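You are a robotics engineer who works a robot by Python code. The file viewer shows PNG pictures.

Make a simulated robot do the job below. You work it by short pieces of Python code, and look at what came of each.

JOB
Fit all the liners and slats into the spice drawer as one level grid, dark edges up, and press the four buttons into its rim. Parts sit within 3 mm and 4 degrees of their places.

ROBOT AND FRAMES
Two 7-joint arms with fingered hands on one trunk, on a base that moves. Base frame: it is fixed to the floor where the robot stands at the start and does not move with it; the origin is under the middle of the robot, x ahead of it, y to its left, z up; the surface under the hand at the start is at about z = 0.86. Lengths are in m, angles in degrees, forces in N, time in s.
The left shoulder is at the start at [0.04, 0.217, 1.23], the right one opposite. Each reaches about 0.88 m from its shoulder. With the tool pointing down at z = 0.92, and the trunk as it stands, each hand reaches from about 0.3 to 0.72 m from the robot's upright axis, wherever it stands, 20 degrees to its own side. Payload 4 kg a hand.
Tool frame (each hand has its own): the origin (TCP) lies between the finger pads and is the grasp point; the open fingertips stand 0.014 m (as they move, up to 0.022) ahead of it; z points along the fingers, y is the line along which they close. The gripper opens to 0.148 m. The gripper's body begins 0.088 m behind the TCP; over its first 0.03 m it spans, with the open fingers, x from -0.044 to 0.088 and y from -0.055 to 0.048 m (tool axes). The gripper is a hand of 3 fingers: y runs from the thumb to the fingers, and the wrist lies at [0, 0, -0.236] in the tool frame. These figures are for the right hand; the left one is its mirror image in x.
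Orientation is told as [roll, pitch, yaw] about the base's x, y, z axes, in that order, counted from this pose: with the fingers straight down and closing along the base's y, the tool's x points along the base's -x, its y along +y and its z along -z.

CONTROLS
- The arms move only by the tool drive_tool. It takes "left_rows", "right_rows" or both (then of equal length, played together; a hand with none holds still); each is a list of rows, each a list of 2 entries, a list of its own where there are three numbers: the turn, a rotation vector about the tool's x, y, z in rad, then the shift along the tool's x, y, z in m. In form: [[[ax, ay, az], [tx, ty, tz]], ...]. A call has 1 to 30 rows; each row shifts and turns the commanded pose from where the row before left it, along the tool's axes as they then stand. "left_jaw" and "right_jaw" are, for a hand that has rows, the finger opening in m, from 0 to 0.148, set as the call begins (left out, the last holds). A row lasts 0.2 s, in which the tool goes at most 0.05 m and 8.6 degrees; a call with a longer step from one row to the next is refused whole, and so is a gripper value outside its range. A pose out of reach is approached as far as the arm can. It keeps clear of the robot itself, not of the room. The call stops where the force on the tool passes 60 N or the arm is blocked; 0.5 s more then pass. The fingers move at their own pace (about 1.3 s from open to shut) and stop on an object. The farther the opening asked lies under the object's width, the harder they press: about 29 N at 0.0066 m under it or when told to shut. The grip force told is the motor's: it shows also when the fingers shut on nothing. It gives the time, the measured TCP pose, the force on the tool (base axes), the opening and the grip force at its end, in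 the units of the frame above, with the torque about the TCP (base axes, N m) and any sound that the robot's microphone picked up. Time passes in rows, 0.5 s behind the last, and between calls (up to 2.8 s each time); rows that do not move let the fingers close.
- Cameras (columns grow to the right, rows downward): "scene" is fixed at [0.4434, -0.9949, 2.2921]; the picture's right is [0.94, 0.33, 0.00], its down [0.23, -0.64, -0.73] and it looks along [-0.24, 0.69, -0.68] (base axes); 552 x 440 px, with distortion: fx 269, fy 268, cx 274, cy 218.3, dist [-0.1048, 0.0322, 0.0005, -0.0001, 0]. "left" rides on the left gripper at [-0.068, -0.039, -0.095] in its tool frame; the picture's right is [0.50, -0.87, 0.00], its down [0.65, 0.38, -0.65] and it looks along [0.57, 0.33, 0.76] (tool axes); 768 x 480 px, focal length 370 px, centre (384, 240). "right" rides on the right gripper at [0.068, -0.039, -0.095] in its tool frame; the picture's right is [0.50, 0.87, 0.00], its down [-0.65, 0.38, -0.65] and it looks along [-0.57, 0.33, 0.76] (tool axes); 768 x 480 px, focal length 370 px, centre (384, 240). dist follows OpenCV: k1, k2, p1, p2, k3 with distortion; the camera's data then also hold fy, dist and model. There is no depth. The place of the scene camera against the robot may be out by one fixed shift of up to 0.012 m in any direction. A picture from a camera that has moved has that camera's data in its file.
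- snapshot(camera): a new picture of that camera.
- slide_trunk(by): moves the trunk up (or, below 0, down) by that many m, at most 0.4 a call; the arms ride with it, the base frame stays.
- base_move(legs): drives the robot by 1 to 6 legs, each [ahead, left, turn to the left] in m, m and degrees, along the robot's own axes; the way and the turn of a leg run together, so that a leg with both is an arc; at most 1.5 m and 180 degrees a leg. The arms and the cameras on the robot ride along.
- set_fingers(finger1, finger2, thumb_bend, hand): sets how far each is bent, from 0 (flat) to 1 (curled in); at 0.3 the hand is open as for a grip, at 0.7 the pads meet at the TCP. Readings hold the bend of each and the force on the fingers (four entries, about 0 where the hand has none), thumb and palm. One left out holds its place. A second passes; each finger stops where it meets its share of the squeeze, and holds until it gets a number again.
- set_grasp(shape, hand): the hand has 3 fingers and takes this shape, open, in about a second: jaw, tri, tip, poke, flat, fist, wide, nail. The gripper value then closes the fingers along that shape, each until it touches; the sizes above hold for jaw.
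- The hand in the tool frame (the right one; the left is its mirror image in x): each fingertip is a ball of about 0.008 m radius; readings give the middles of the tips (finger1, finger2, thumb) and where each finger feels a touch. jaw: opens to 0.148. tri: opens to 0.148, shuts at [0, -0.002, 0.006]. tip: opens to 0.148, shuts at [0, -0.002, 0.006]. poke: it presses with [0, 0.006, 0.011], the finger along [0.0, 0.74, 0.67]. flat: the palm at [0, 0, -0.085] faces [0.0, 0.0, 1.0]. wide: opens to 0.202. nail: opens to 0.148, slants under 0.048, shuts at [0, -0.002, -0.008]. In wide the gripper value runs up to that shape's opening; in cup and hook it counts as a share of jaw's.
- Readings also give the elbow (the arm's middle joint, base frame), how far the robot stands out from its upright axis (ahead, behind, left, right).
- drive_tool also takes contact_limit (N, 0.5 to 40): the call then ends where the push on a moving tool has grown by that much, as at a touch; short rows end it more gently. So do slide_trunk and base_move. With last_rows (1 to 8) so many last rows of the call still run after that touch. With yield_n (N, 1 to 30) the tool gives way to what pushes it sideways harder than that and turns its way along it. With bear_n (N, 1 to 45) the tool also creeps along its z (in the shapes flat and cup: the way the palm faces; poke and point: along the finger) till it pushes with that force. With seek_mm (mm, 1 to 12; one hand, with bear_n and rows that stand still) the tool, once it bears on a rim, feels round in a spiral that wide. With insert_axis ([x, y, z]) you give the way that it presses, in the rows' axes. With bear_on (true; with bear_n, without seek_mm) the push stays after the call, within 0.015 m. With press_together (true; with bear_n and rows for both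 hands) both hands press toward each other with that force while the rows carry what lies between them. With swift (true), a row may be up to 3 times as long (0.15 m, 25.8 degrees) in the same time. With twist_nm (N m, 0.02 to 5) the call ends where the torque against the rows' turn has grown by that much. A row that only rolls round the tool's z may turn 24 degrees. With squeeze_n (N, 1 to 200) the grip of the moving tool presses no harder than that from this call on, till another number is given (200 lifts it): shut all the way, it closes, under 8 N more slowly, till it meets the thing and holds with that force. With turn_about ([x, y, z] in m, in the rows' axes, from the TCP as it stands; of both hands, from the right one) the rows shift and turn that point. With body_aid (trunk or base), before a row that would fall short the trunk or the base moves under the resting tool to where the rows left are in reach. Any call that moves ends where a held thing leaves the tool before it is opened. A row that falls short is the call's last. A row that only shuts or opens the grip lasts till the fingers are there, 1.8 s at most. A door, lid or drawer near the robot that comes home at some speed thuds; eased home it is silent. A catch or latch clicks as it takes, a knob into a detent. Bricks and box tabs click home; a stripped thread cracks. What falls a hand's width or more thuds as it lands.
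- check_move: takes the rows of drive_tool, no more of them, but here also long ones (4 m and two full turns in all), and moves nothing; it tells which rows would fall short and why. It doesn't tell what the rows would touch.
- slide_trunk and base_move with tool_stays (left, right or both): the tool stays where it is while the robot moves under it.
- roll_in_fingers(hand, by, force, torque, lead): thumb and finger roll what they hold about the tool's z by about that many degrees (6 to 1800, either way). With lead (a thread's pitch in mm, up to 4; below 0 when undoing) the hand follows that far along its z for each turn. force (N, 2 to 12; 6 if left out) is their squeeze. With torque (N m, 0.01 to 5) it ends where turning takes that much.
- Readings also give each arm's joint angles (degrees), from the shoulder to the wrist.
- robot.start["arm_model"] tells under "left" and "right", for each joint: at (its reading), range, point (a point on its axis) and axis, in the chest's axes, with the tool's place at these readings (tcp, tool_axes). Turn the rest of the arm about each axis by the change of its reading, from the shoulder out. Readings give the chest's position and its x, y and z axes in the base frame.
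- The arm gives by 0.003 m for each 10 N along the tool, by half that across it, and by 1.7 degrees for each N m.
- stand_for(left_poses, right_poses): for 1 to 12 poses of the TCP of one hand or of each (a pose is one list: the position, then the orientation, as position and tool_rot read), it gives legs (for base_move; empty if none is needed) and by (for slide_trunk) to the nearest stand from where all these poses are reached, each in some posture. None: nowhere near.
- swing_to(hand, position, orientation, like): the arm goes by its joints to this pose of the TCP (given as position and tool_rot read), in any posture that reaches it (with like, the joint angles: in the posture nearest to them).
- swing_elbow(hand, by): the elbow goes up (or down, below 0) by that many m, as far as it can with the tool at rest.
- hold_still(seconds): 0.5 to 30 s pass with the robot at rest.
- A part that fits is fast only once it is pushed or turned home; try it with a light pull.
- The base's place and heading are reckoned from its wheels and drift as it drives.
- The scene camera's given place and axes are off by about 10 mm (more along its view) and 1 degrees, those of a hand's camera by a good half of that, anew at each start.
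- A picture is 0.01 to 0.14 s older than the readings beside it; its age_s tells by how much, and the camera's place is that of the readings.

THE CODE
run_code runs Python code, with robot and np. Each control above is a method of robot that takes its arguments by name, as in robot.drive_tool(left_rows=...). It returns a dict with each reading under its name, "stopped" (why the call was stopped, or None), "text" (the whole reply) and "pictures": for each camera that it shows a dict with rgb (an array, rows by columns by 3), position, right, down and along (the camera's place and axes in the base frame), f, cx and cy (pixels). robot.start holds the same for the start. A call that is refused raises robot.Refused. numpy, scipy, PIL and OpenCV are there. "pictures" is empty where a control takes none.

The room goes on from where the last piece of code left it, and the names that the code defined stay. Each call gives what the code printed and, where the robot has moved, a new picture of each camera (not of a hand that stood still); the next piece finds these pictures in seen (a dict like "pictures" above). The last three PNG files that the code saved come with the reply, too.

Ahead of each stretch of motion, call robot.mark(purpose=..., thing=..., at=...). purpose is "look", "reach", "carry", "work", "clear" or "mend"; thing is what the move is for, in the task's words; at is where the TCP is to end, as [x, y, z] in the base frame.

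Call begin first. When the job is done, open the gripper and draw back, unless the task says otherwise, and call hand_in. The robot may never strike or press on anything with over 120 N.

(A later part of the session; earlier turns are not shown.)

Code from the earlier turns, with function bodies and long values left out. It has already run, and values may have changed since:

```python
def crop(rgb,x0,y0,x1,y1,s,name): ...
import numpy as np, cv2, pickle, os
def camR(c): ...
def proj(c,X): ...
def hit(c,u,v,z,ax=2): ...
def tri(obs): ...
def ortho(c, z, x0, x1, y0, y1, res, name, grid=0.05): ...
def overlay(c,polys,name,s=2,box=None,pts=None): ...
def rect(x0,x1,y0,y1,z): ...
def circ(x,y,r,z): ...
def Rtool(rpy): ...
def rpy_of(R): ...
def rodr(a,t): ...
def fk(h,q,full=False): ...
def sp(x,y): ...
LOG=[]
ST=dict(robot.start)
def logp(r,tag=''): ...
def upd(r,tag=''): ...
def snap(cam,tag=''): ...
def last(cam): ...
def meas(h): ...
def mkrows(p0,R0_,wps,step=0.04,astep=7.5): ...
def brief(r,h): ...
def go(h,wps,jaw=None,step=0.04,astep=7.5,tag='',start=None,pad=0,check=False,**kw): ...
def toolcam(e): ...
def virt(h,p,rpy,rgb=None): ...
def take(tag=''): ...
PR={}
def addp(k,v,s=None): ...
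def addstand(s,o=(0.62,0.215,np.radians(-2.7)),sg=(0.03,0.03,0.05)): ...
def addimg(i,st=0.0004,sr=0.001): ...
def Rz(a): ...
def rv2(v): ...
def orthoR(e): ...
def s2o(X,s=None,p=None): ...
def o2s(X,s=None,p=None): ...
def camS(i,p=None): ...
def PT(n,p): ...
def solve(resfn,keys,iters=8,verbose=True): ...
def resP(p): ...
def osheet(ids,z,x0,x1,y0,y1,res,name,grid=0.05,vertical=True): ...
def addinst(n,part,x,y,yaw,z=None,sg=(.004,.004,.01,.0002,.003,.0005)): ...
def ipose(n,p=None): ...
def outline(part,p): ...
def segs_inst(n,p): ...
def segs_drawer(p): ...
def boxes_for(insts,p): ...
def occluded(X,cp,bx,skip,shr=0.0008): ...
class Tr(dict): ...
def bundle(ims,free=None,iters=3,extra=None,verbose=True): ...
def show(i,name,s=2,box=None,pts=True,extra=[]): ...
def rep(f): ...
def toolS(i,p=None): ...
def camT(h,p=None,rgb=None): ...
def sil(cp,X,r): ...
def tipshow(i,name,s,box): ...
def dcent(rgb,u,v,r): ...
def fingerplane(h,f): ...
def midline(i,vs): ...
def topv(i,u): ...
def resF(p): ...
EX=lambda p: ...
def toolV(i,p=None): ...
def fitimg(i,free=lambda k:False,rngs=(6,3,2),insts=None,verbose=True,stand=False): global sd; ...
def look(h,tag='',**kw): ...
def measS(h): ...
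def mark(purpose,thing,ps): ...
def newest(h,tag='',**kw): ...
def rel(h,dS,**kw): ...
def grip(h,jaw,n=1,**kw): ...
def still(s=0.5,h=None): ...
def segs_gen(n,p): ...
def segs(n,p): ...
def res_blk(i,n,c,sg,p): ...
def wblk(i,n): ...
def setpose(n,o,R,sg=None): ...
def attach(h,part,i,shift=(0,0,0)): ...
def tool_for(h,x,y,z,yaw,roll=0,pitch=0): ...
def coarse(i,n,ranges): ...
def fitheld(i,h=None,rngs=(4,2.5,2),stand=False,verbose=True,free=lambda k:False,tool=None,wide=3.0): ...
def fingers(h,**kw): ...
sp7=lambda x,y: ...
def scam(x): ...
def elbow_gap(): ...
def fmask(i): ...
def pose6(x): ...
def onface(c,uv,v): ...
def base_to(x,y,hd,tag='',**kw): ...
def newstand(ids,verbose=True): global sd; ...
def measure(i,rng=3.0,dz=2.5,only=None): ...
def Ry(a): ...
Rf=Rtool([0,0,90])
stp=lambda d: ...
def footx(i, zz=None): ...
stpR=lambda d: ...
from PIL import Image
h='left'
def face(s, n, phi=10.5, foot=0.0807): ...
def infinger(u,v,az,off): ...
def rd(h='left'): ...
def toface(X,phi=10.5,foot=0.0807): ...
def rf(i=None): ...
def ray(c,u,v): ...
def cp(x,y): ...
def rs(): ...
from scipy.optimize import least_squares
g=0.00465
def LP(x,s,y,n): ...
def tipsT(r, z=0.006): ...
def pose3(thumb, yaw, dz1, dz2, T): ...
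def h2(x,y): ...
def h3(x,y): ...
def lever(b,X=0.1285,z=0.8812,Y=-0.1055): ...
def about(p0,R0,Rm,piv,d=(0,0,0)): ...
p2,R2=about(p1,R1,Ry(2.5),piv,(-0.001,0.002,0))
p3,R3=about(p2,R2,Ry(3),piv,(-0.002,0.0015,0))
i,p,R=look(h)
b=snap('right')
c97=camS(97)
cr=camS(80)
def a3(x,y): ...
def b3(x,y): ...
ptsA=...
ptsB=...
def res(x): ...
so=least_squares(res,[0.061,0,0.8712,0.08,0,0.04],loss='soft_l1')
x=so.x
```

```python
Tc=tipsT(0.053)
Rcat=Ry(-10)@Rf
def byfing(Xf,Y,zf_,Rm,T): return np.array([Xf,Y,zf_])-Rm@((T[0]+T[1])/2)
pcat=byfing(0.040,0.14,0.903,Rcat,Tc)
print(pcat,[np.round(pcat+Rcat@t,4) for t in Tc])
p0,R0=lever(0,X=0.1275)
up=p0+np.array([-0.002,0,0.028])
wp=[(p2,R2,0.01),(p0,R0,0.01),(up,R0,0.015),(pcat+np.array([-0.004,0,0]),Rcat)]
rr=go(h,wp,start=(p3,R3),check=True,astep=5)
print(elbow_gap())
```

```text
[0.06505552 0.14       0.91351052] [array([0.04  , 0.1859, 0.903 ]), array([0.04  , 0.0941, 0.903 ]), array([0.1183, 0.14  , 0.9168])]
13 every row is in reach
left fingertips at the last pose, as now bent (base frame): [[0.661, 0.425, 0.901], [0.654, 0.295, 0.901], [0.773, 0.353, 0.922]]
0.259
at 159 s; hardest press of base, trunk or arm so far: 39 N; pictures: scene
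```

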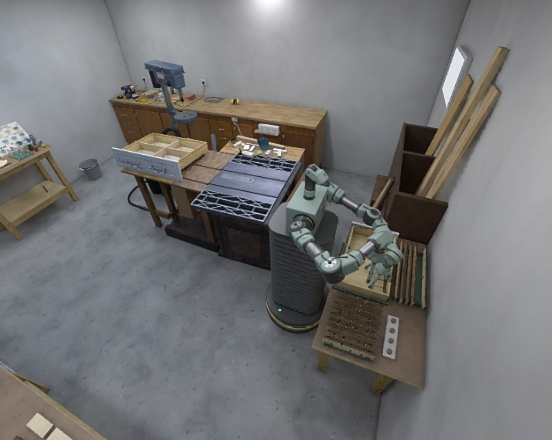

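```python
mark('mend','fallen long liner',up)
r=go(h,wp[:3],start=(p3,R3),astep=5)
p,R=measS(h)
mark('mend','fallen long liner',pcat)
r=go(h,[(pcat+np.array([-0.004,0,0.002]),Rcat)],start=(p,R),jaw=0.090)
rd(); print(elbow_gap(),ST['left_elbow'])
i,p,R=look(h); rs()
```

```text
t 161.4 left [0.6712, 0.0849, 0.9184] [2.5, -0.1, 106.7] F [0.7, 0.4, -0.7] T [-0.04, 0.0, 0.03] w 0.1328 gf 0.1 q [83.0, -5.0, -94.4, 67.6, -123.9, 100.6, 62.2] chest z 1.2358 stopped: None
    left joints allow a turn about the tool's z of: [240.0, -130.0]
    hardest press of base, trunk or arm so far: 39 N
    stops so far: 4
t 164.0 left [0.6928, 0.3601, 0.9148] [-10.3, 0.1, 87.0] F [1.2, -0.3, -0.6] T [-0.02, 0.0, -0.02] w 0.0902 gf 0.1 q [87.6, 38.0, -101.3, 108.9, -132.9, 89.9, 48.2] chest z 1.2262 stopped: None
    left joints allow a turn about the tool's z of: [240.0, -150.0]
    hardest press of base, trunk or arm so far: 39 N
    stops so far: 4
tips [[-0.0456, 0.0262, 0.0058], [0.0456, 0.0279, 0.0066], [-0.0003, -0.0532, 0.0062]] w 0.0902 ff [0.1, 0.0, 0.0, 0.1, 0.1, 0.0] bend [0.46, 0.46, 0.46]
0.153 [0.5517, 0.6176, 1.2089]
n 87 median |r| 0.731 {105: (87, 0.69)}
img 105 tool(vision) [0.0614 0.142  0.9144] [-10.31   0.2   90.25] minus reading [-0.3 -1.2 -0.4] [-0.01  0.1   0.21]
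tip [0.0365 0.1875 0.9039]
tip [0.0354 0.0962 0.9031]
tip [0.1149 0.1425 0.9179]
at 164 s; hardest press of base, trunk or arm so far: 39 N; pictures: scene, left
```

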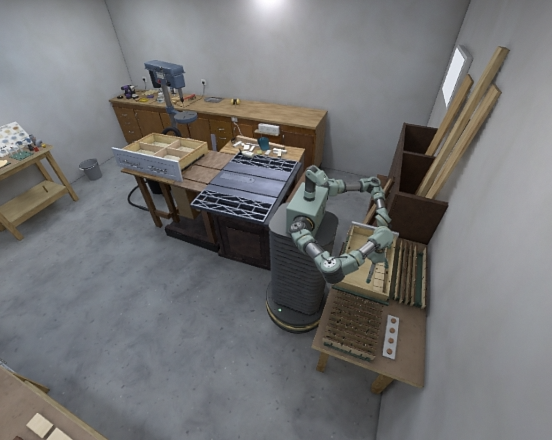

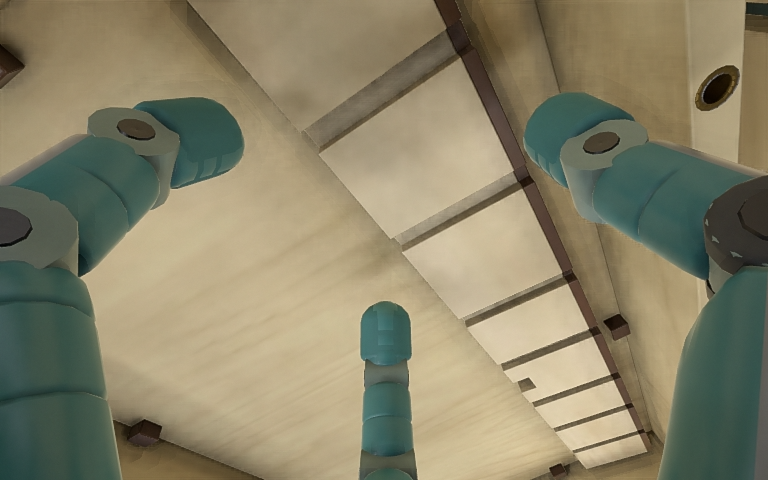

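```python
show(i,'/tmp/a.png')
crop(LOG[i]['rgb'],280,0,600,300,4,'/tmp/b.png')
crop(LOG[i]['rgb'],440,250,680,480,5,'/tmp/c.png')
```

```text
at 164 s; hardest press of base, trunk or arm so far: 39 N; pictures: a.png, b.png, c.png
```

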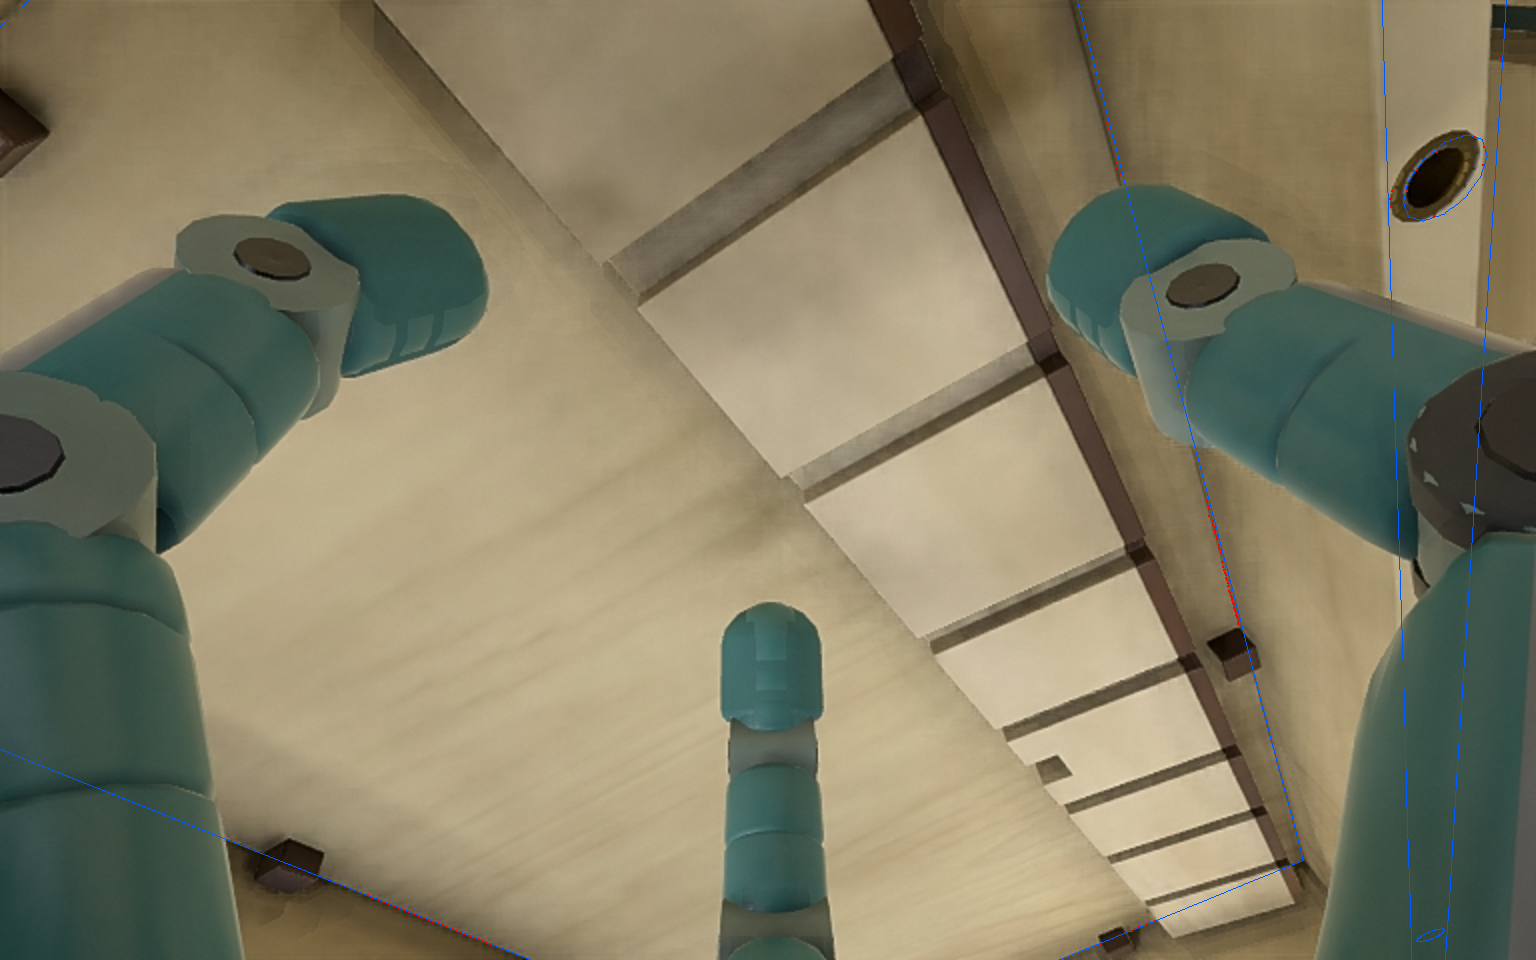

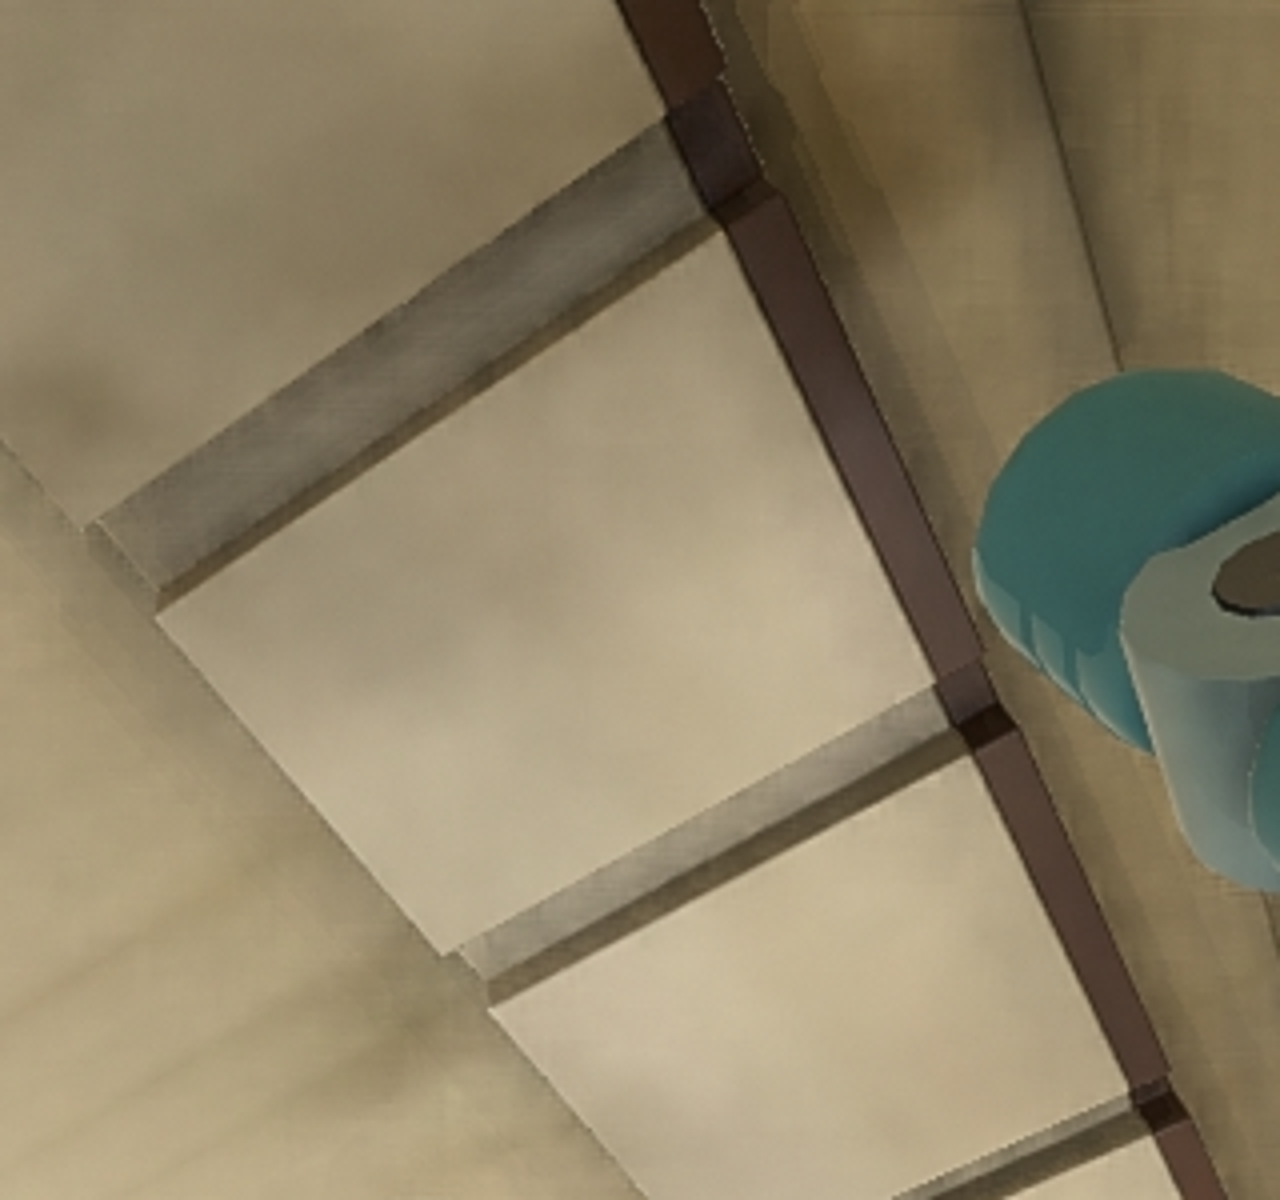

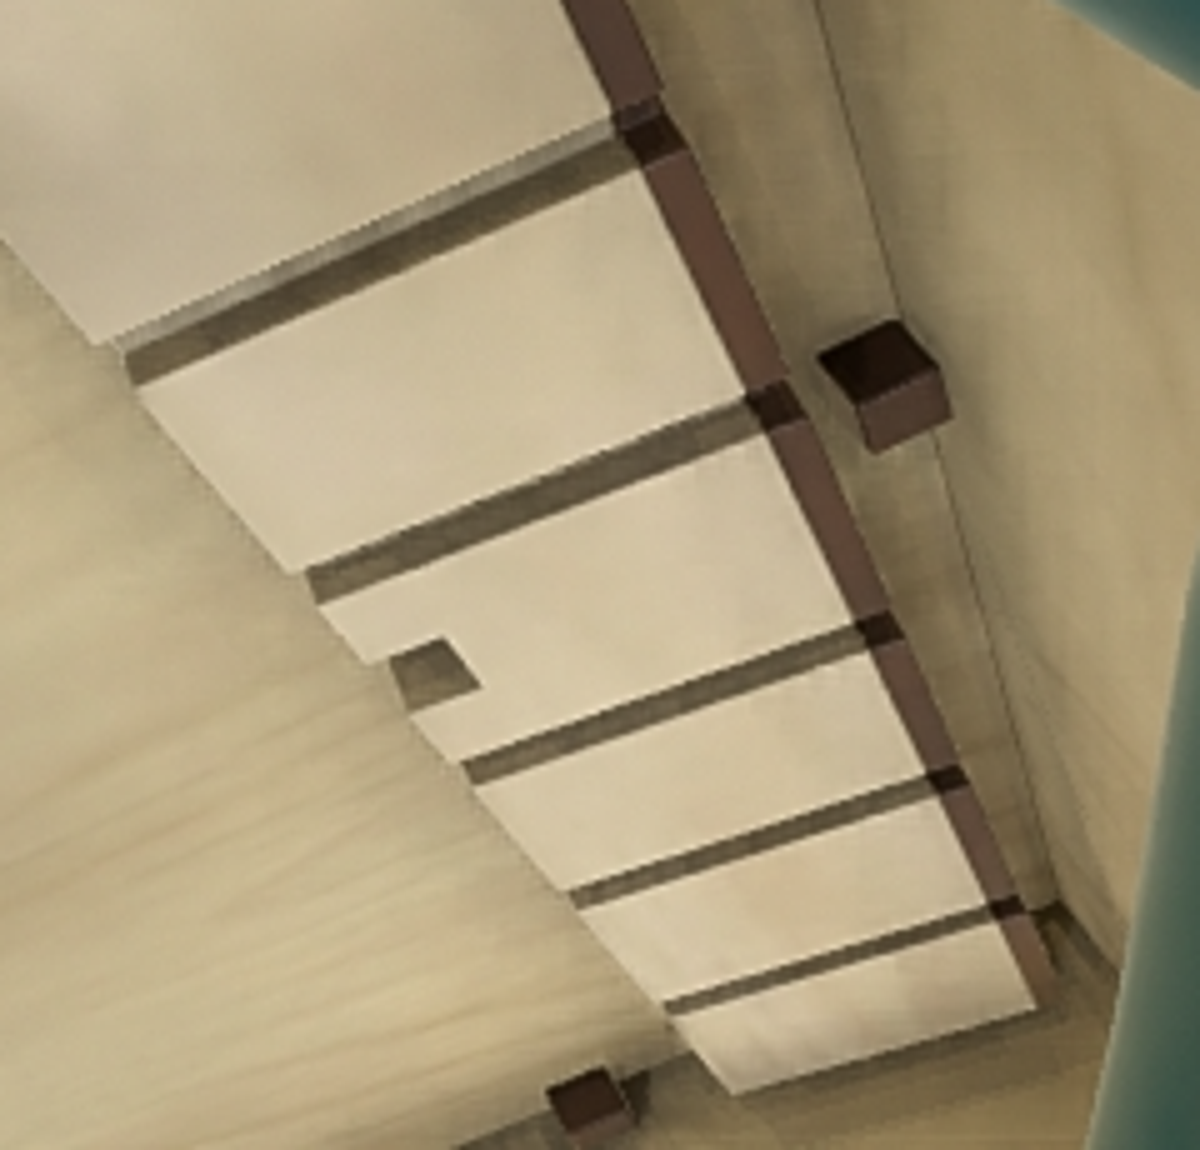

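```python
fitimg(i,rngs=(6,4,2))
c105=camS(i)
def b4(x,y): return np.array([280+(x+.5)/4-.5,(y+.5)/4-.5])
def c5(x,y): return np.array([440+(x+.5)/5-.5,250+(y+.5)/5-.5])
P=[PR[f'pL{k}'] for k in range(1,8)]
ptsC=[(b4(85,531),0,P[6]+g),(b4(155,618),0,P[6]-g),(b4(441,957),0,P[5]+g),(b4(488,1010),0,P[5]-g),
 (b4(666,117),1,P[6]+g),(b4(723,232),1,P[6]-g),(b4(934,682),1,P[5]+g),(b4(972,754),1,P[5]-g),
 (c5(95,346),0,P[4]+g),(c5(135,388),0,P[4]-g),(c5(290,576),0,P[3]+g),(c5(317,606),0,P[3]-g),(c5(457,763),0,P[2]+g),(c5(475,787),0,P[2]-g),(c5(563,892),0,P[1]+g),(c5(578,911),0,P[1]-g),(c5(672,1016),0,P[0]-g),(c5(735,1096),0,-0.2266),
 (c5(611,117),1,P[4]+g),(c5(640,170),1,P[4]-g),(c5(745,397),1,P[3]+g),(c5(765,433),1,P[3]-g),(c5(852,621),1,P[2]+g),(c5(868,649),1,P[2]-g),(c5(926,773),1,P[1]+g),(c5(938,793),1,P[1]-g),(c5(997,919),1,P[0]-g),(c5(1037,1008),1,-0.2266)]
def res(x):
    r=[]
    for uv,s,y in ptsA[:10]: r+=list(proj(c97,LP(x,x[6]*(s>0),y,0.012))-a3(*uv))
    for uv,s,y in ptsC: r+=list(proj(c105,LP(x,x[6]*s,y,0.012))-uv)
    for uv,s,y in ptsB[:4]: r+=list(0.5*(proj(cr,LP(x,s,y,0.012))-b3(*uv)))
    return np.array(r)
so=least_squares(res,[0.061,0,0.8712,0.08,0,0.04,0.0558],loss='soft_l1')
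x=so.x; print(x[:3],np.degrees(x[3:6]),x[6],np.round(np.abs(res(x)).mean(),2))
for s,y,n in [(0,-.236,0),(0,0,0),(0,.236,0),(.06,-.2392,0),(.06,-.15,0.012),(.06,-.107,0.012),(.06,.2392,0),(.06,.2392,.007),(.06,.02,.012),(0,.096,.012),(0,.187,.012)]:
    print(s,y,n,np.round(LP(x,s,y,n),4))
```

```text
n 152 median |r| 0.302 {105: (152, 0.3)}
img 105 tool(vision) [0.062  0.1421 0.9149] [-10.33   0.15  90.23] minus reading [ 0.3 -1.1  0.1] [-0.03  0.05  0.18]
[ 0.06107266 -0.00146991  0.87088275] [ 5.71583943 -0.23967181  2.37484253] 0.05466794859541625 0.53
0 -0.236 0 [ 0.0709 -0.2373  0.8719]
0 0 0 [ 0.0611 -0.0015  0.8709]
0 0.236 0 [0.0513 0.2343 0.8699]
0.06 -0.2392 0 [ 0.1306 -0.238   0.8779]
0.06 -0.15 0.012 [ 0.1257 -0.1488  0.8894]
0.06 -0.107 0.012 [ 0.124  -0.1059  0.8892]
0.06 0.2392 0 [0.1108 0.24   0.8759]
0.06 0.2392 0.007 [0.1101 0.24   0.8828]
0.06 0.02 0.012 [0.1187 0.021  0.8887]
0 0.096 0.012 [0.0559 0.0944 0.8824]
0 0.187 0.012 [0.0521 0.1854 0.882 ]
at 164 s; hardest press of base, trunk or arm so far: 39 N; pictures: none, as the robot has not moved
```

```python
p,R=toolV(i)
Tl=np.array(ST['left_fingertips'])
pc1=byfing(0.0415,0.14,0.893,Rcat,Tl); pc2=byfing(0.0425,0.14,0.8812,Rcat,Tl)
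mark('mend','fallen long liner',pc2)
r=go(h,[(pc1,Rcat,0.015),(pc2,Rcat,0.005)],start=(p,R),contact_limit=4)
rd(); i,p,R=look(h); rs()
# right hand plan
def tipsR(r,z=0.006): return np.array([[0.866*r,0.5*r,z],[-0.866*r,0.5*r,z],[0,-r,z]])
TR=tipsR(0.076); Rr0=Rtool([0,0,-30])
print([np.round(Rr0@t,3) for t in TR])
```

```text
t 165.5 left [0.6979, 0.3563, 0.8933] [-10.0, -0.4, 86.5] F [-0.1, 0.1, 1.0] T [-0.02, 0.07, 0.0] w 0.0902 gf 0.1 q [85.2, 36.4, -102.0, 105.7, -133.9, 88.1, 47.6] chest z 1.2262 stopped: None
    left joints allow a turn about the tool's z of: [240.0, -150.0]
    hardest press of base, trunk or arm so far: 39 N
    stops so far: 4
tips [[-0.0456, 0.0262, 0.0058], [0.0456, 0.0279, 0.0066], [-0.0003, -0.0532, 0.0062]] w 0.0902 ff [0.1, 1.1, 0.0, 0.0, 0.1, 0.0] bend [0.46, 0.46, 0.46]
left_touch: [-, [0.0449, 0.0319, 0.0143], -]
n 57 median |r| 0.250 {106: (57, 0.23)}
img 106 tool(vision) [0.0687 0.1384 0.8925] [-10.09  -0.36  89.56] minus reading [ 1.7 -1.2 -0.8] [-0.09  0.04  0.01]
tip [0.0443 0.1843 0.8825]
tip [0.0421 0.0931 0.8808]
tip [0.1222 0.1383 0.8957]
touch [0.0395 0.0939 0.8726]
[array([-0.038,  0.066, -0.006]), array([ 0.076,  0.   , -0.006]), array([-0.038, -0.066, -0.006])]
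at 165 s; hardest press of base, trunk or arm so far: 39 N; pictures: scene, left
```

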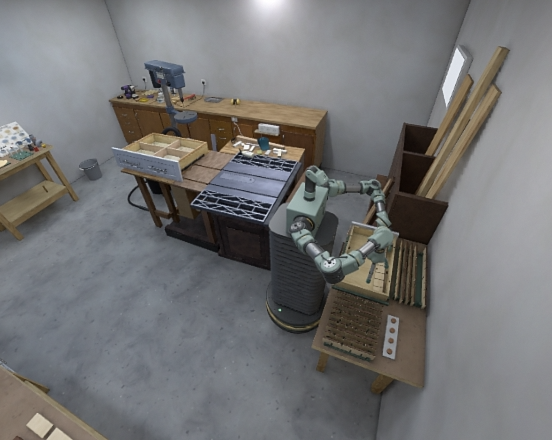

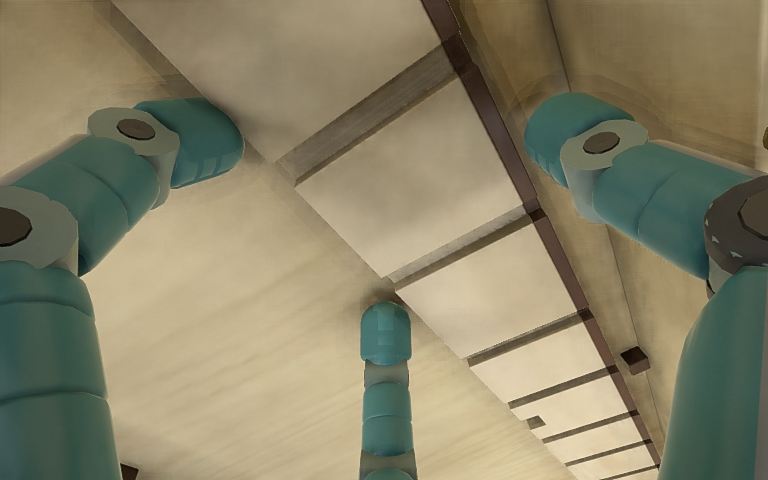

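```python
h='right'
def rlev(b,X,z,Y=-0.138,T=TR):
    Rm=Ry(b)@Rr0
    return np.array([X,Y,z])-Rm@T[1],Rm
ph,Rh=rlev(0,0.128,0.908)
p,R=measS(h); print(p,rpy_of(R))
wp=[(ph+np.array([-0.008,-0.005,0.055]),Rh),(ph,Rh,0.03)]
rr=go(h,wp,start=(p,R),check=True)
mark('mend','fallen long liner',ph)
r=go(h,wp,start=(p,R),jaw=0.136,squeeze_n=200)
rd(h); i,p,R=look(h); rs(); print(ST['left_force'],ST['left_finger forces'])
```

```text
[ 6.84680838e-04 -2.87082128e-01  1.17020000e+00] [ 0.          0.1        -0.65200961]
9 every row is in reach
right fingertips at the last pose, as now bent (base frame): [[0.631, 0.154, 0.91], [0.75, 0.076, 0.91], [0.623, 0.012, 0.91]]
t 168.5 right [0.6668, 0.0805, 0.9136] [0.0, -0.1, -32.9] F [-0.3, -0.2, -0.1] T [0.02, -0.03, -0.04] w 0.1358 gf 0.1 q [78.7, 28.0, -87.1, 98.2, -135.0, 108.0, 154.6] chest z 1.2272 stopped: None
    right joints allow a turn about the tool's z of: [40.0, -340.0]
    hardest press of base, trunk or arm so far: 39 N
    stops so far: 4
tips [[0.0659, 0.0376, 0.0062], [-0.0669, 0.0375, 0.0061], [0.0002, -0.0771, 0.0064]] w 0.1358 ff [0.0, 0.0, 0.0, 0.1, 0.0, 0.1] bend [0.33, 0.33, 0.34]
left_touch: [-, [0.0452, 0.0307, 0.0147], -]
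n 464 median |r| 0.434 {107: (464, 0.43)}
img 107 tool(vision) [ 0.051  -0.1379  0.9145] [ -0.1    0.07 -29.81] minus reading [ 0.4 -0.5  0.9] [-0.1   0.17  0.04]
tip [ 0.0125 -0.0725  0.9083]
tip [ 0.1277 -0.1386  0.9083]
tip [ 0.0125 -0.2047  0.9083]
[0.1, -0.5, 0.4] [0.0, 0.7, 0.1, 0.1, 0.0, 0.0]
at 169 s; hardest press of base, trunk or arm so far: 39 N; pictures: scene, right
```

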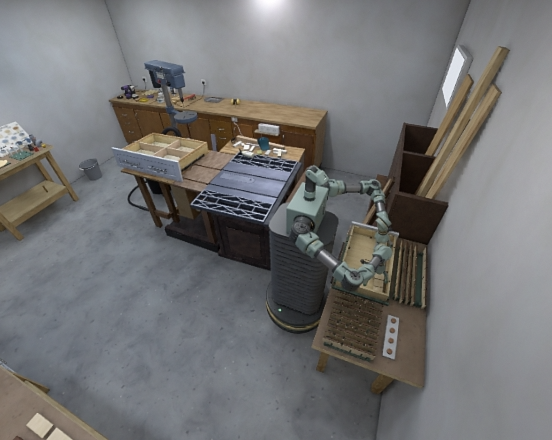

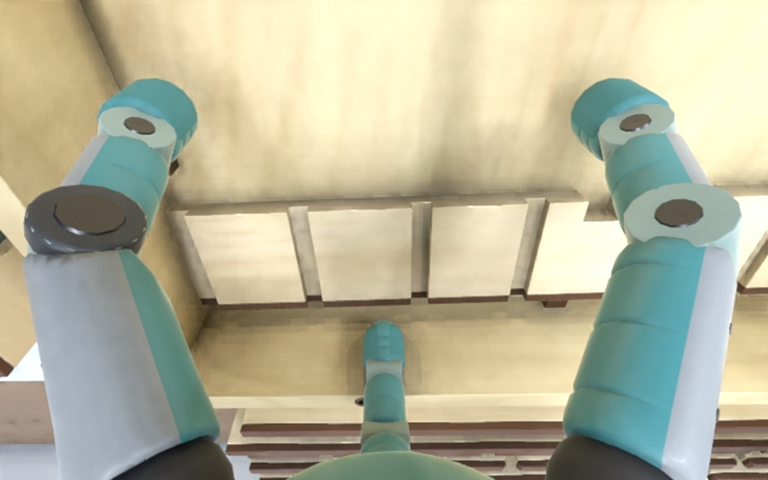

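```python
TRm=np.array(ST['right_fingertips'])
pa,Ra=rlev(0,0.1322,0.897,T=TRm); pb,Rb=rlev(0,0.1325,0.8815,T=TRm)
mark('mend','fallen long liner',pb)
r=go(h,[(pa,Ra,0.012),(pb,Rb,0.004)],start=(p,R),contact_limit=14)
rd(h); i,p,R=look(h); rs()
```

```text
t 170.4 right [0.6709, 0.08, 0.8906] [0.5, -0.8, -33.3] F [-6.5, -0.3, 6.0] T [-0.03, -0.62, 0.01] w 0.1362 gf 0.2 q [76.2, 27.5, -87.4, 96.4, -137.0, 105.4, 155.3] chest z 1.2258 stopped: None
    right joints allow a turn about the tool's z of: [40.0, -340.0]
    hardest press of base, trunk or arm so far: 39 N
    stops so far: 4
tips [[0.0659, 0.0376, 0.0062], [-0.0653, 0.0381, 0.0062], [0.0002, -0.0771, 0.0064]] w 0.1362 ff [0.1, 13.1, 0.1, 0.1, 0.1, 0.0] bend [0.33, 0.34, 0.33]
right_touch: [-, [-0.0727, 0.0428, -0.0149], -]
n 255 median |r| 0.312 {108: (255, 0.31)}
img 108 tool(vision) [ 0.0556 -0.1374  0.892 ] [  0.54  -0.86 -30.3 ] minus reading [0.9 0.3 1.4] [ 0.04 -0.06 -0.05]
tip [ 0.0178 -0.0717  0.8852]
tip [ 0.1313 -0.1374  0.8871]
tip [ 0.0167 -0.2039  0.8849]
touch [ 0.1397 -0.1371  0.9084]
at 170 s; hardest press of base, trunk or arm so far: 39 N; pictures: scene, right
```

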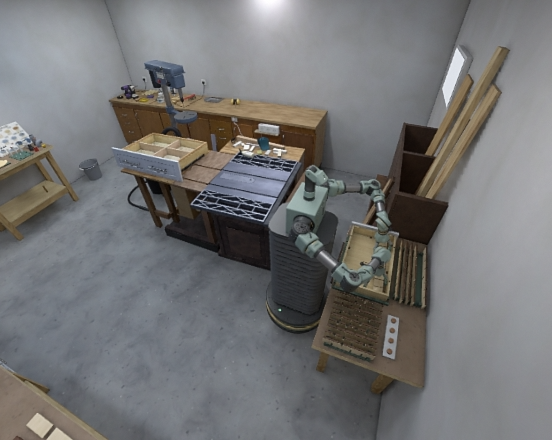

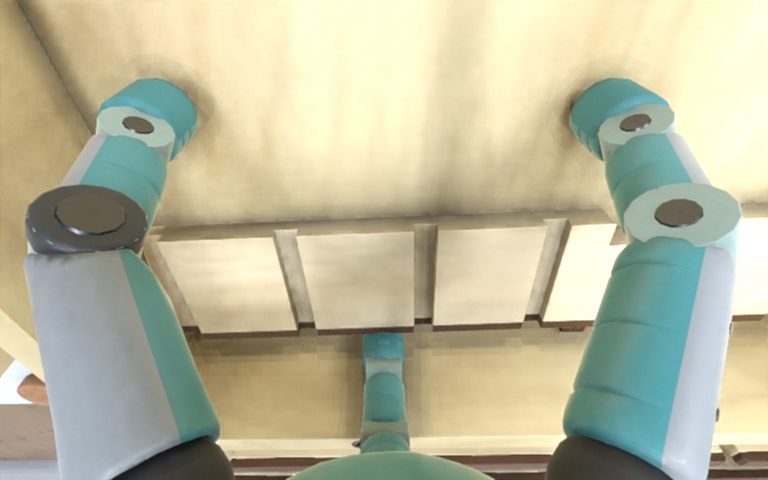

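```python
pc_,Rc_=rlev(2,0.1290,0.8770,T=TRm)
mark('mend','fallen long liner',pc_)
r=go(h,[(pc_,Rc_,0.003)],start=(pb,Rb),contact_limit=18,astep=1.5)
rd(h); i,p,R=look(h); rs()
```

```text
t 171.5 right [0.6694, 0.0815, 0.8878] [-0.4, 0.8, -33.2] F [-6.5, 0.2, 5.5] T [-0.02, -0.62, 0.02] w 0.1363 gf 0.1 q [76.1, 27.2, -87.5, 95.1, -135.6, 105.9, 153.9] chest z 1.2257 stopped: None
    right joints allow a turn about the tool's z of: [40.0, -340.0]
    hardest press of base, trunk or arm so far: 39 N
    stops so far: 4
tips [[0.0659, 0.0376, 0.0062], [-0.0665, 0.0386, 0.0051], [0.0002, -0.0771, 0.0064]] w 0.1363 ff [0.1, 17.4, 0.1, 0.0, 0.0, 0.1] bend [0.33, 0.32, 0.33]
right_touch: [-, [-0.075, 0.0432, -0.0172], -]
n 172 median |r| 0.360 {109: (172, 0.36)}
img 109 tool(vision) [ 0.0526 -0.1373  0.8896] [ -0.39   0.74 -30.23] minus reading [-0.5 -1.   1.8] [ 0.01 -0.06 -0.08]
tip [ 0.0145 -0.0716  0.884 ]
tip [ 0.1294 -0.1374  0.8834]
tip [ 0.0135 -0.2038  0.8837]
touch [ 0.1394 -0.1378  0.9055]
at 171 s; hardest press of base, trunk or arm so far: 39 N; pictures: scene
```

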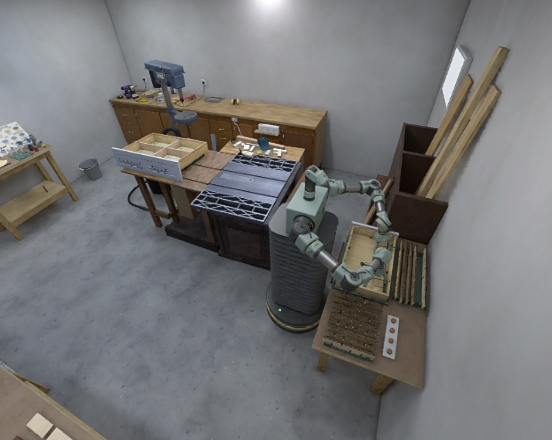

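```python
pivR=np.array([0.1398,-0.138,0.9035])
q1,Q1=about(pc_,Rc_,Ry(7),pivR,(-0.003,0,0))
mark('mend','fallen long liner',q1)
r=go(h,[(q1,Q1,0.004)],start=(pc_,Rc_),astep=1.4)
rd(h); i,p,R=look(h); rs(); print(ST['left_force'],ST['left_finger forces'])
```

```text
t 173.1 right [0.6662, 0.0816, 0.8987] [-3.7, 6.9, -33.5] F [-0.4, -0.5, 2.4] T [-0.02, -0.53, -0.03] w 0.1378 gf 0.1 q [77.8, 25.3, -87.6, 88.8, -129.4, 109.7, 147.6] chest z 1.2266 stopped: None
    right joints allow a turn about the tool's z of: [40.0, -320.0]
    hardest press of base, trunk or arm so far: 39 N
    stops so far: 4
tips [[0.0659, 0.0376, 0.0062], [-0.0701, 0.0401, 0.0054], [0.0002, -0.0771, 0.0064]] w 0.1378 ff [0.0, 30.9, 0.0, 0.0, 0.0, 0.0] bend [0.33, 0.31, 0.33]
left_touch: [-, [0.0447, 0.0314, 0.0147], -]
right_touch: [-, [-0.076, 0.043, -0.0173], -]
n 168 median |r| 0.322 {110: (168, 0.3)}
img 110 tool(vision) [ 0.051  -0.137   0.8996] [ -3.74   6.96 -30.56] minus reading [ 1.  -0.7  0.9] [-0.04  0.06 -0.11]
tip [ 0.0126 -0.0713  0.899 ]
tip [ 0.1302 -0.1378  0.8831]
tip [ 0.0113 -0.2034  0.8982]
touch [ 0.1398 -0.1384  0.9047]
[0.3, -0.2, 0.3] [0.0, 0.5, 0.0, 0.0, 0.0, 0.0]
at 173 s; hardest press of base, trunk or arm so far: 39 N; pictures: scene, right
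```

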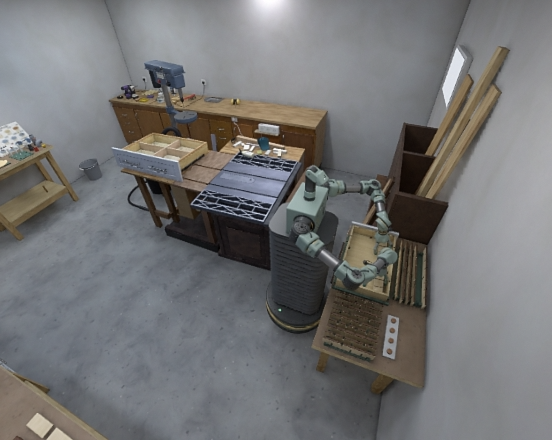

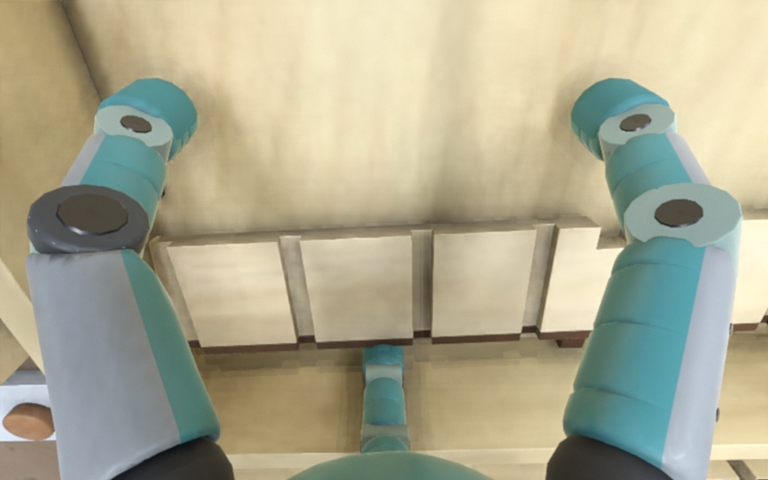

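```python
q2,Q2=about(q1,Q1,Ry(7),pivR,(-0.005,0.002,0))
mark('mend','fallen long liner',q2)
r=go(h,[(q2,Q2,0.004)],start=(q1,Q1),astep=1.2,pad=2)
rd(h); i,p,R=look(h); rs(); print(ST['left_force'],ST['left_finger forces'])
```

```text
t 175.4 right [0.6632, 0.0822, 0.9091] [-7.9, 13.7, -34.4] F [4.9, 0.3, -0.6] T [-0.01, -0.13, 0.01] w 0.1363 gf 0.0 q [79.8, 22.9, -89.0, 81.6, -123.7, 114.8, 140.6] chest z 1.226 stopped: None
    right joints allow a turn about the tool's z of: [50.0, -310.0]
    hardest press of base, trunk or arm so far: 39 N
    stops so far: 4
tips [[0.0659, 0.0376, 0.0062], [-0.0649, 0.0385, 0.0061], [0.0002, -0.0771, 0.0064]] w 0.1363 ff [0.0, 4.5, 0.1, 0.1, 0.1, 0.1] bend [0.33, 0.33, 0.33]
left_touch: [[-0.046, 0.0199, 0.0066], [0.0443, 0.0291, 0.0134], -]
right_touch: [-, [-0.0607, 0.0351, 0.0079], -]
n 188 median |r| 0.348 {111: (188, 0.35)}
img 111 tool(vision) [ 0.0453 -0.1358  0.9104] [ -8.06  13.6  -31.44] minus reading [-1.6  0.1  1.3] [-0.16 -0.1  -0.09]
tip [ 0.0073 -0.0699  0.9148]
tip [ 0.1162 -0.1355  0.8841]
tip [ 0.0057 -0.2021  0.9148]
touch [ 0.1106 -0.1363  0.8838]
[-1.4, 0.3, 2.3] [0.9, 2.1, 0.0, 0.0, 0.0, 0.0]
at 175 s; hardest press of base, trunk or arm so far: 39 N; pictures: scene, right
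```

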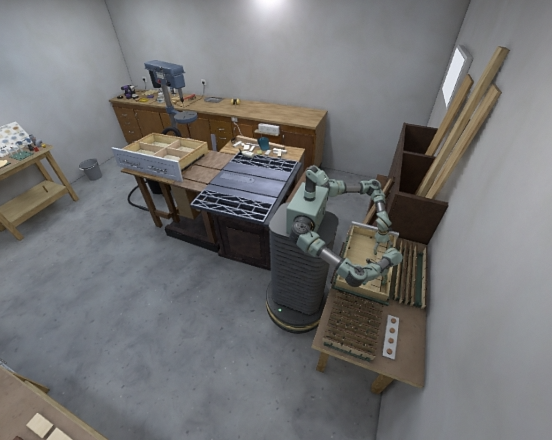

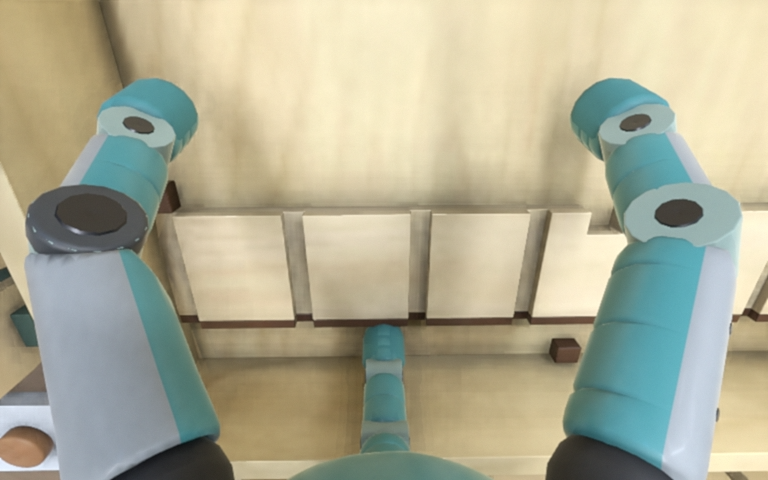

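```python
pk=np.array([0.0,-0.30,1.05])
mark('clear','fallen long liner',pk)
wp=[(p+np.array([0.002,0,0.004]),R,0.005),(p+np.array([0.0,0,0.05]),Ry(-6)@R),(pk,Rtool([0,0,15]))]
r=go(h,wp,start=(p,R),jaw=0.146)
i,p,R=look(h)
h='left'
i,p,R=look(h); rs()
Image.fromarray(LOG[i]['rgb']).resize((1536,960),Image.BICUBIC).save('/tmp/a.png')
```

```text
t 178.6 right [0.6097, -0.076, 1.0475] [0.4, 0.1, 12.3] F [0.7, 1.0, -0.8] T [-0.01, -0.04, 0.01] w 0.1461 gf 0.0 q [99.6, 53.6, -91.8, 112.3, -119.9, 113.8, 95.3] chest z 1.2262 stopped: None
    right joints allow a turn about the tool's z of: [110.0, -270.0]
    hardest press of base, trunk or arm so far: 39 N
    stops so far: 4
n 1590 median |r| 0.141 {112: (1590, 0.14)}
img 112 tool(vision) [ 0.0022 -0.2973  1.047 ] [ 0.33  0.09 15.34] minus reading [ 0.3 -0.5 -0.5] [-0.07 -0.01 -0.01]
n 45 median |r| 0.226 {113: (45, 0.21)}
img 113 tool(vision) [0.0688 0.1381 0.8919] [-9.84 -0.27 89.7 ] minus reading [ 0.8 -1.5 -0.5] [-0.14  0.03  0.15]
tip [0.044  0.1834 0.881 ]
tip [0.0434 0.0922 0.882 ]
tip [0.1223 0.1381 0.8949]
at 179 s; hardest press of base, trunk or arm so far: 39 N; pictures: scene, right, a.png
```

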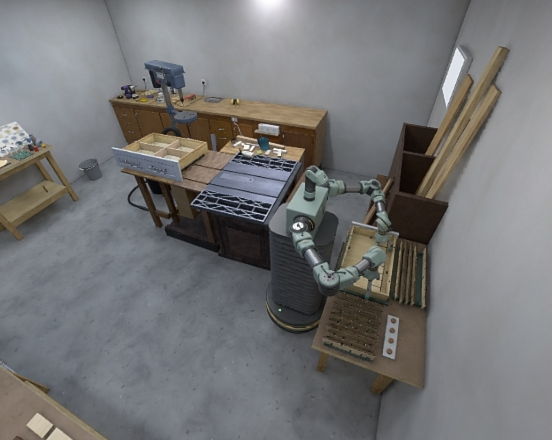

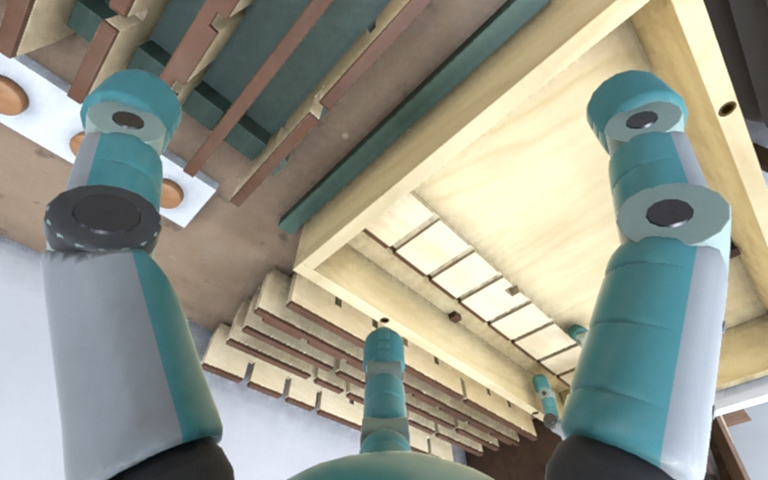

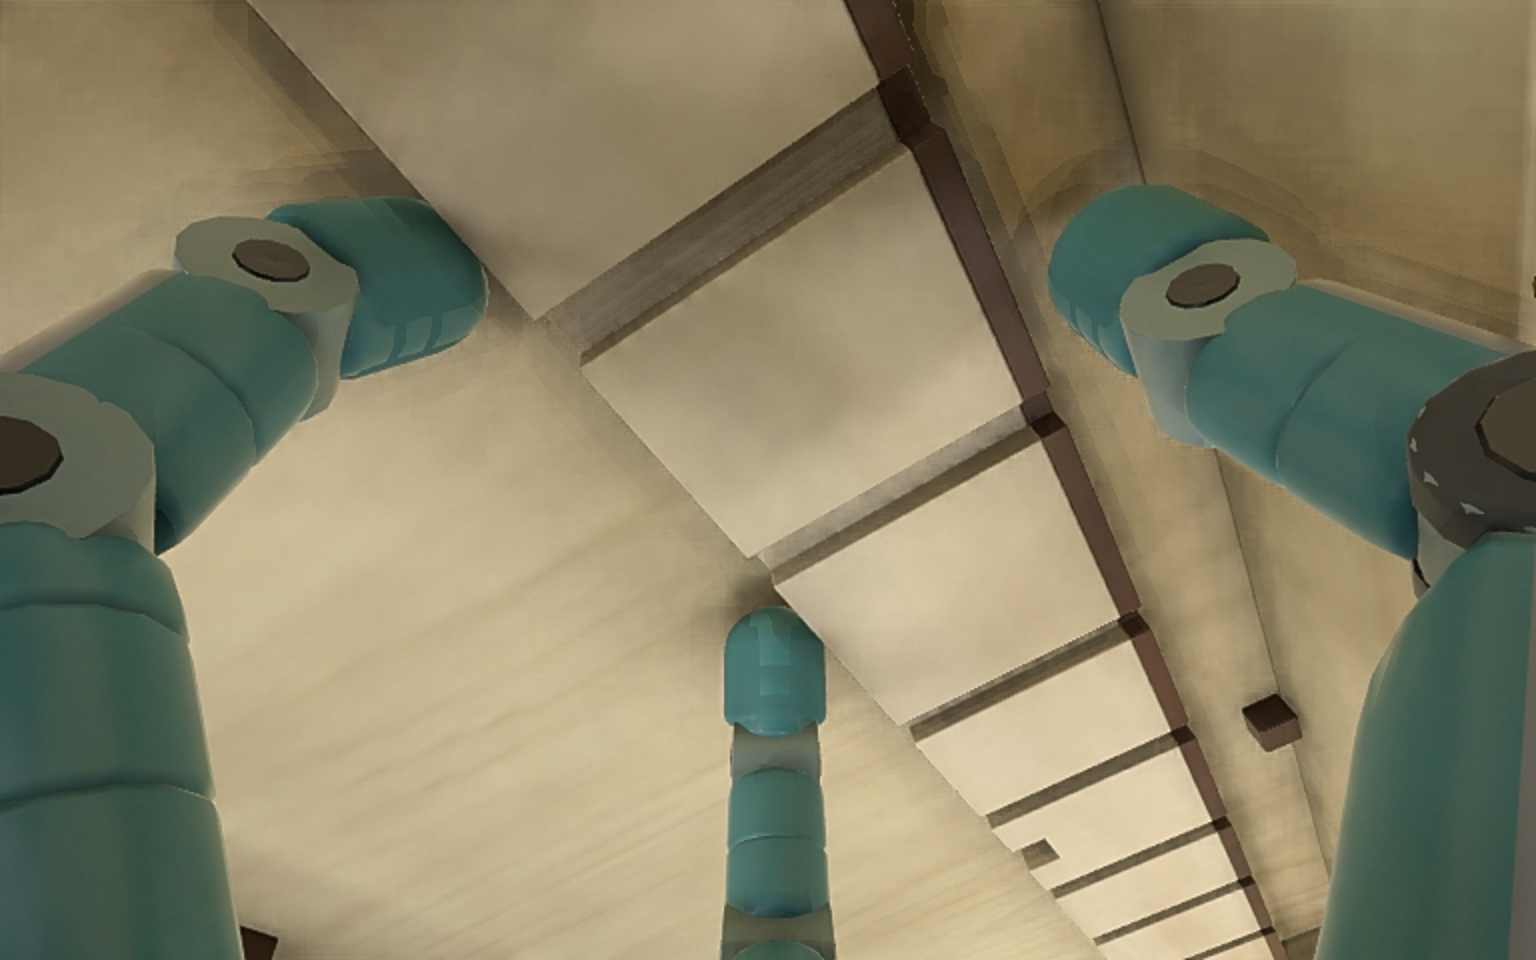

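```python
RN=Ry(0)@Rf
pN=np.array([0.0560,0.0055,0.9035])
mark('mend','fallen long liner',pN)
r=go(h,[(p+np.array([-0.003,0,0.008]),R,0.008),(pN,RN)],start=(p,R),jaw=0.114,squeeze_n=14)
r=fingers(h,finger1=0.58,finger2=0.58)
i,p,R=look(h); rs()
```

```text
t 180.6 left [0.6778, 0.2268, 0.9054] [-0.3, 0.1, 87.1] F [0.7, 0.1, 0.2] T [0.01, -0.01, -0.01] w 0.1129 gf 0.0 q [85.4, 16.8, -98.6, 91.4, -124.1, 95.8, 47.2] chest z 1.2262 stopped: None
    left joints allow a turn about the tool's z of: [220.0, -150.0]
    hardest press of base, trunk or arm so far: 39 N
    stops so far: 4
t 182.4 left [0.6793, 0.2262, 0.9046] [-0.3, 0.1, 87.1] F [-0.1, 0.4, 0.0] T [0.0, -0.01, 0.0] w 0.0709 gf 0.0 q [85.4, 16.8, -98.6, 91.3, -124.1, 95.8, 47.2] chest z 1.2251 stopped: None
    hardest press of base, trunk or arm so far: 39 N
    stops so far: 4
   tips [[-0.028, 0.0157, 0.0065], [0.0283, 0.0153, 0.0058], [-0.0004, -0.0648, 0.0059]] ff [0.0, 0.0, 0.1, 0.1, 0.1, 0.1] bend [0.57, 0.57, 0.41] None
n 149 median |r| 0.098 {114: (149, 0.1)}
img 114 tool(vision) [0.0555 0.0068 0.9044] [-0.29  0.14 90.13] minus reading [ 0.2 -1.9 -0.2] [ 0.01  0.04 -0.02]
tip [0.0398 0.0348 0.8978]
tip [ 0.0403 -0.0215  0.8986]
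tip [0.1204 0.0074 0.8989]
at 182 s; hardest press of base, trunk or arm so far: 39 N; pictures: scene, left
```

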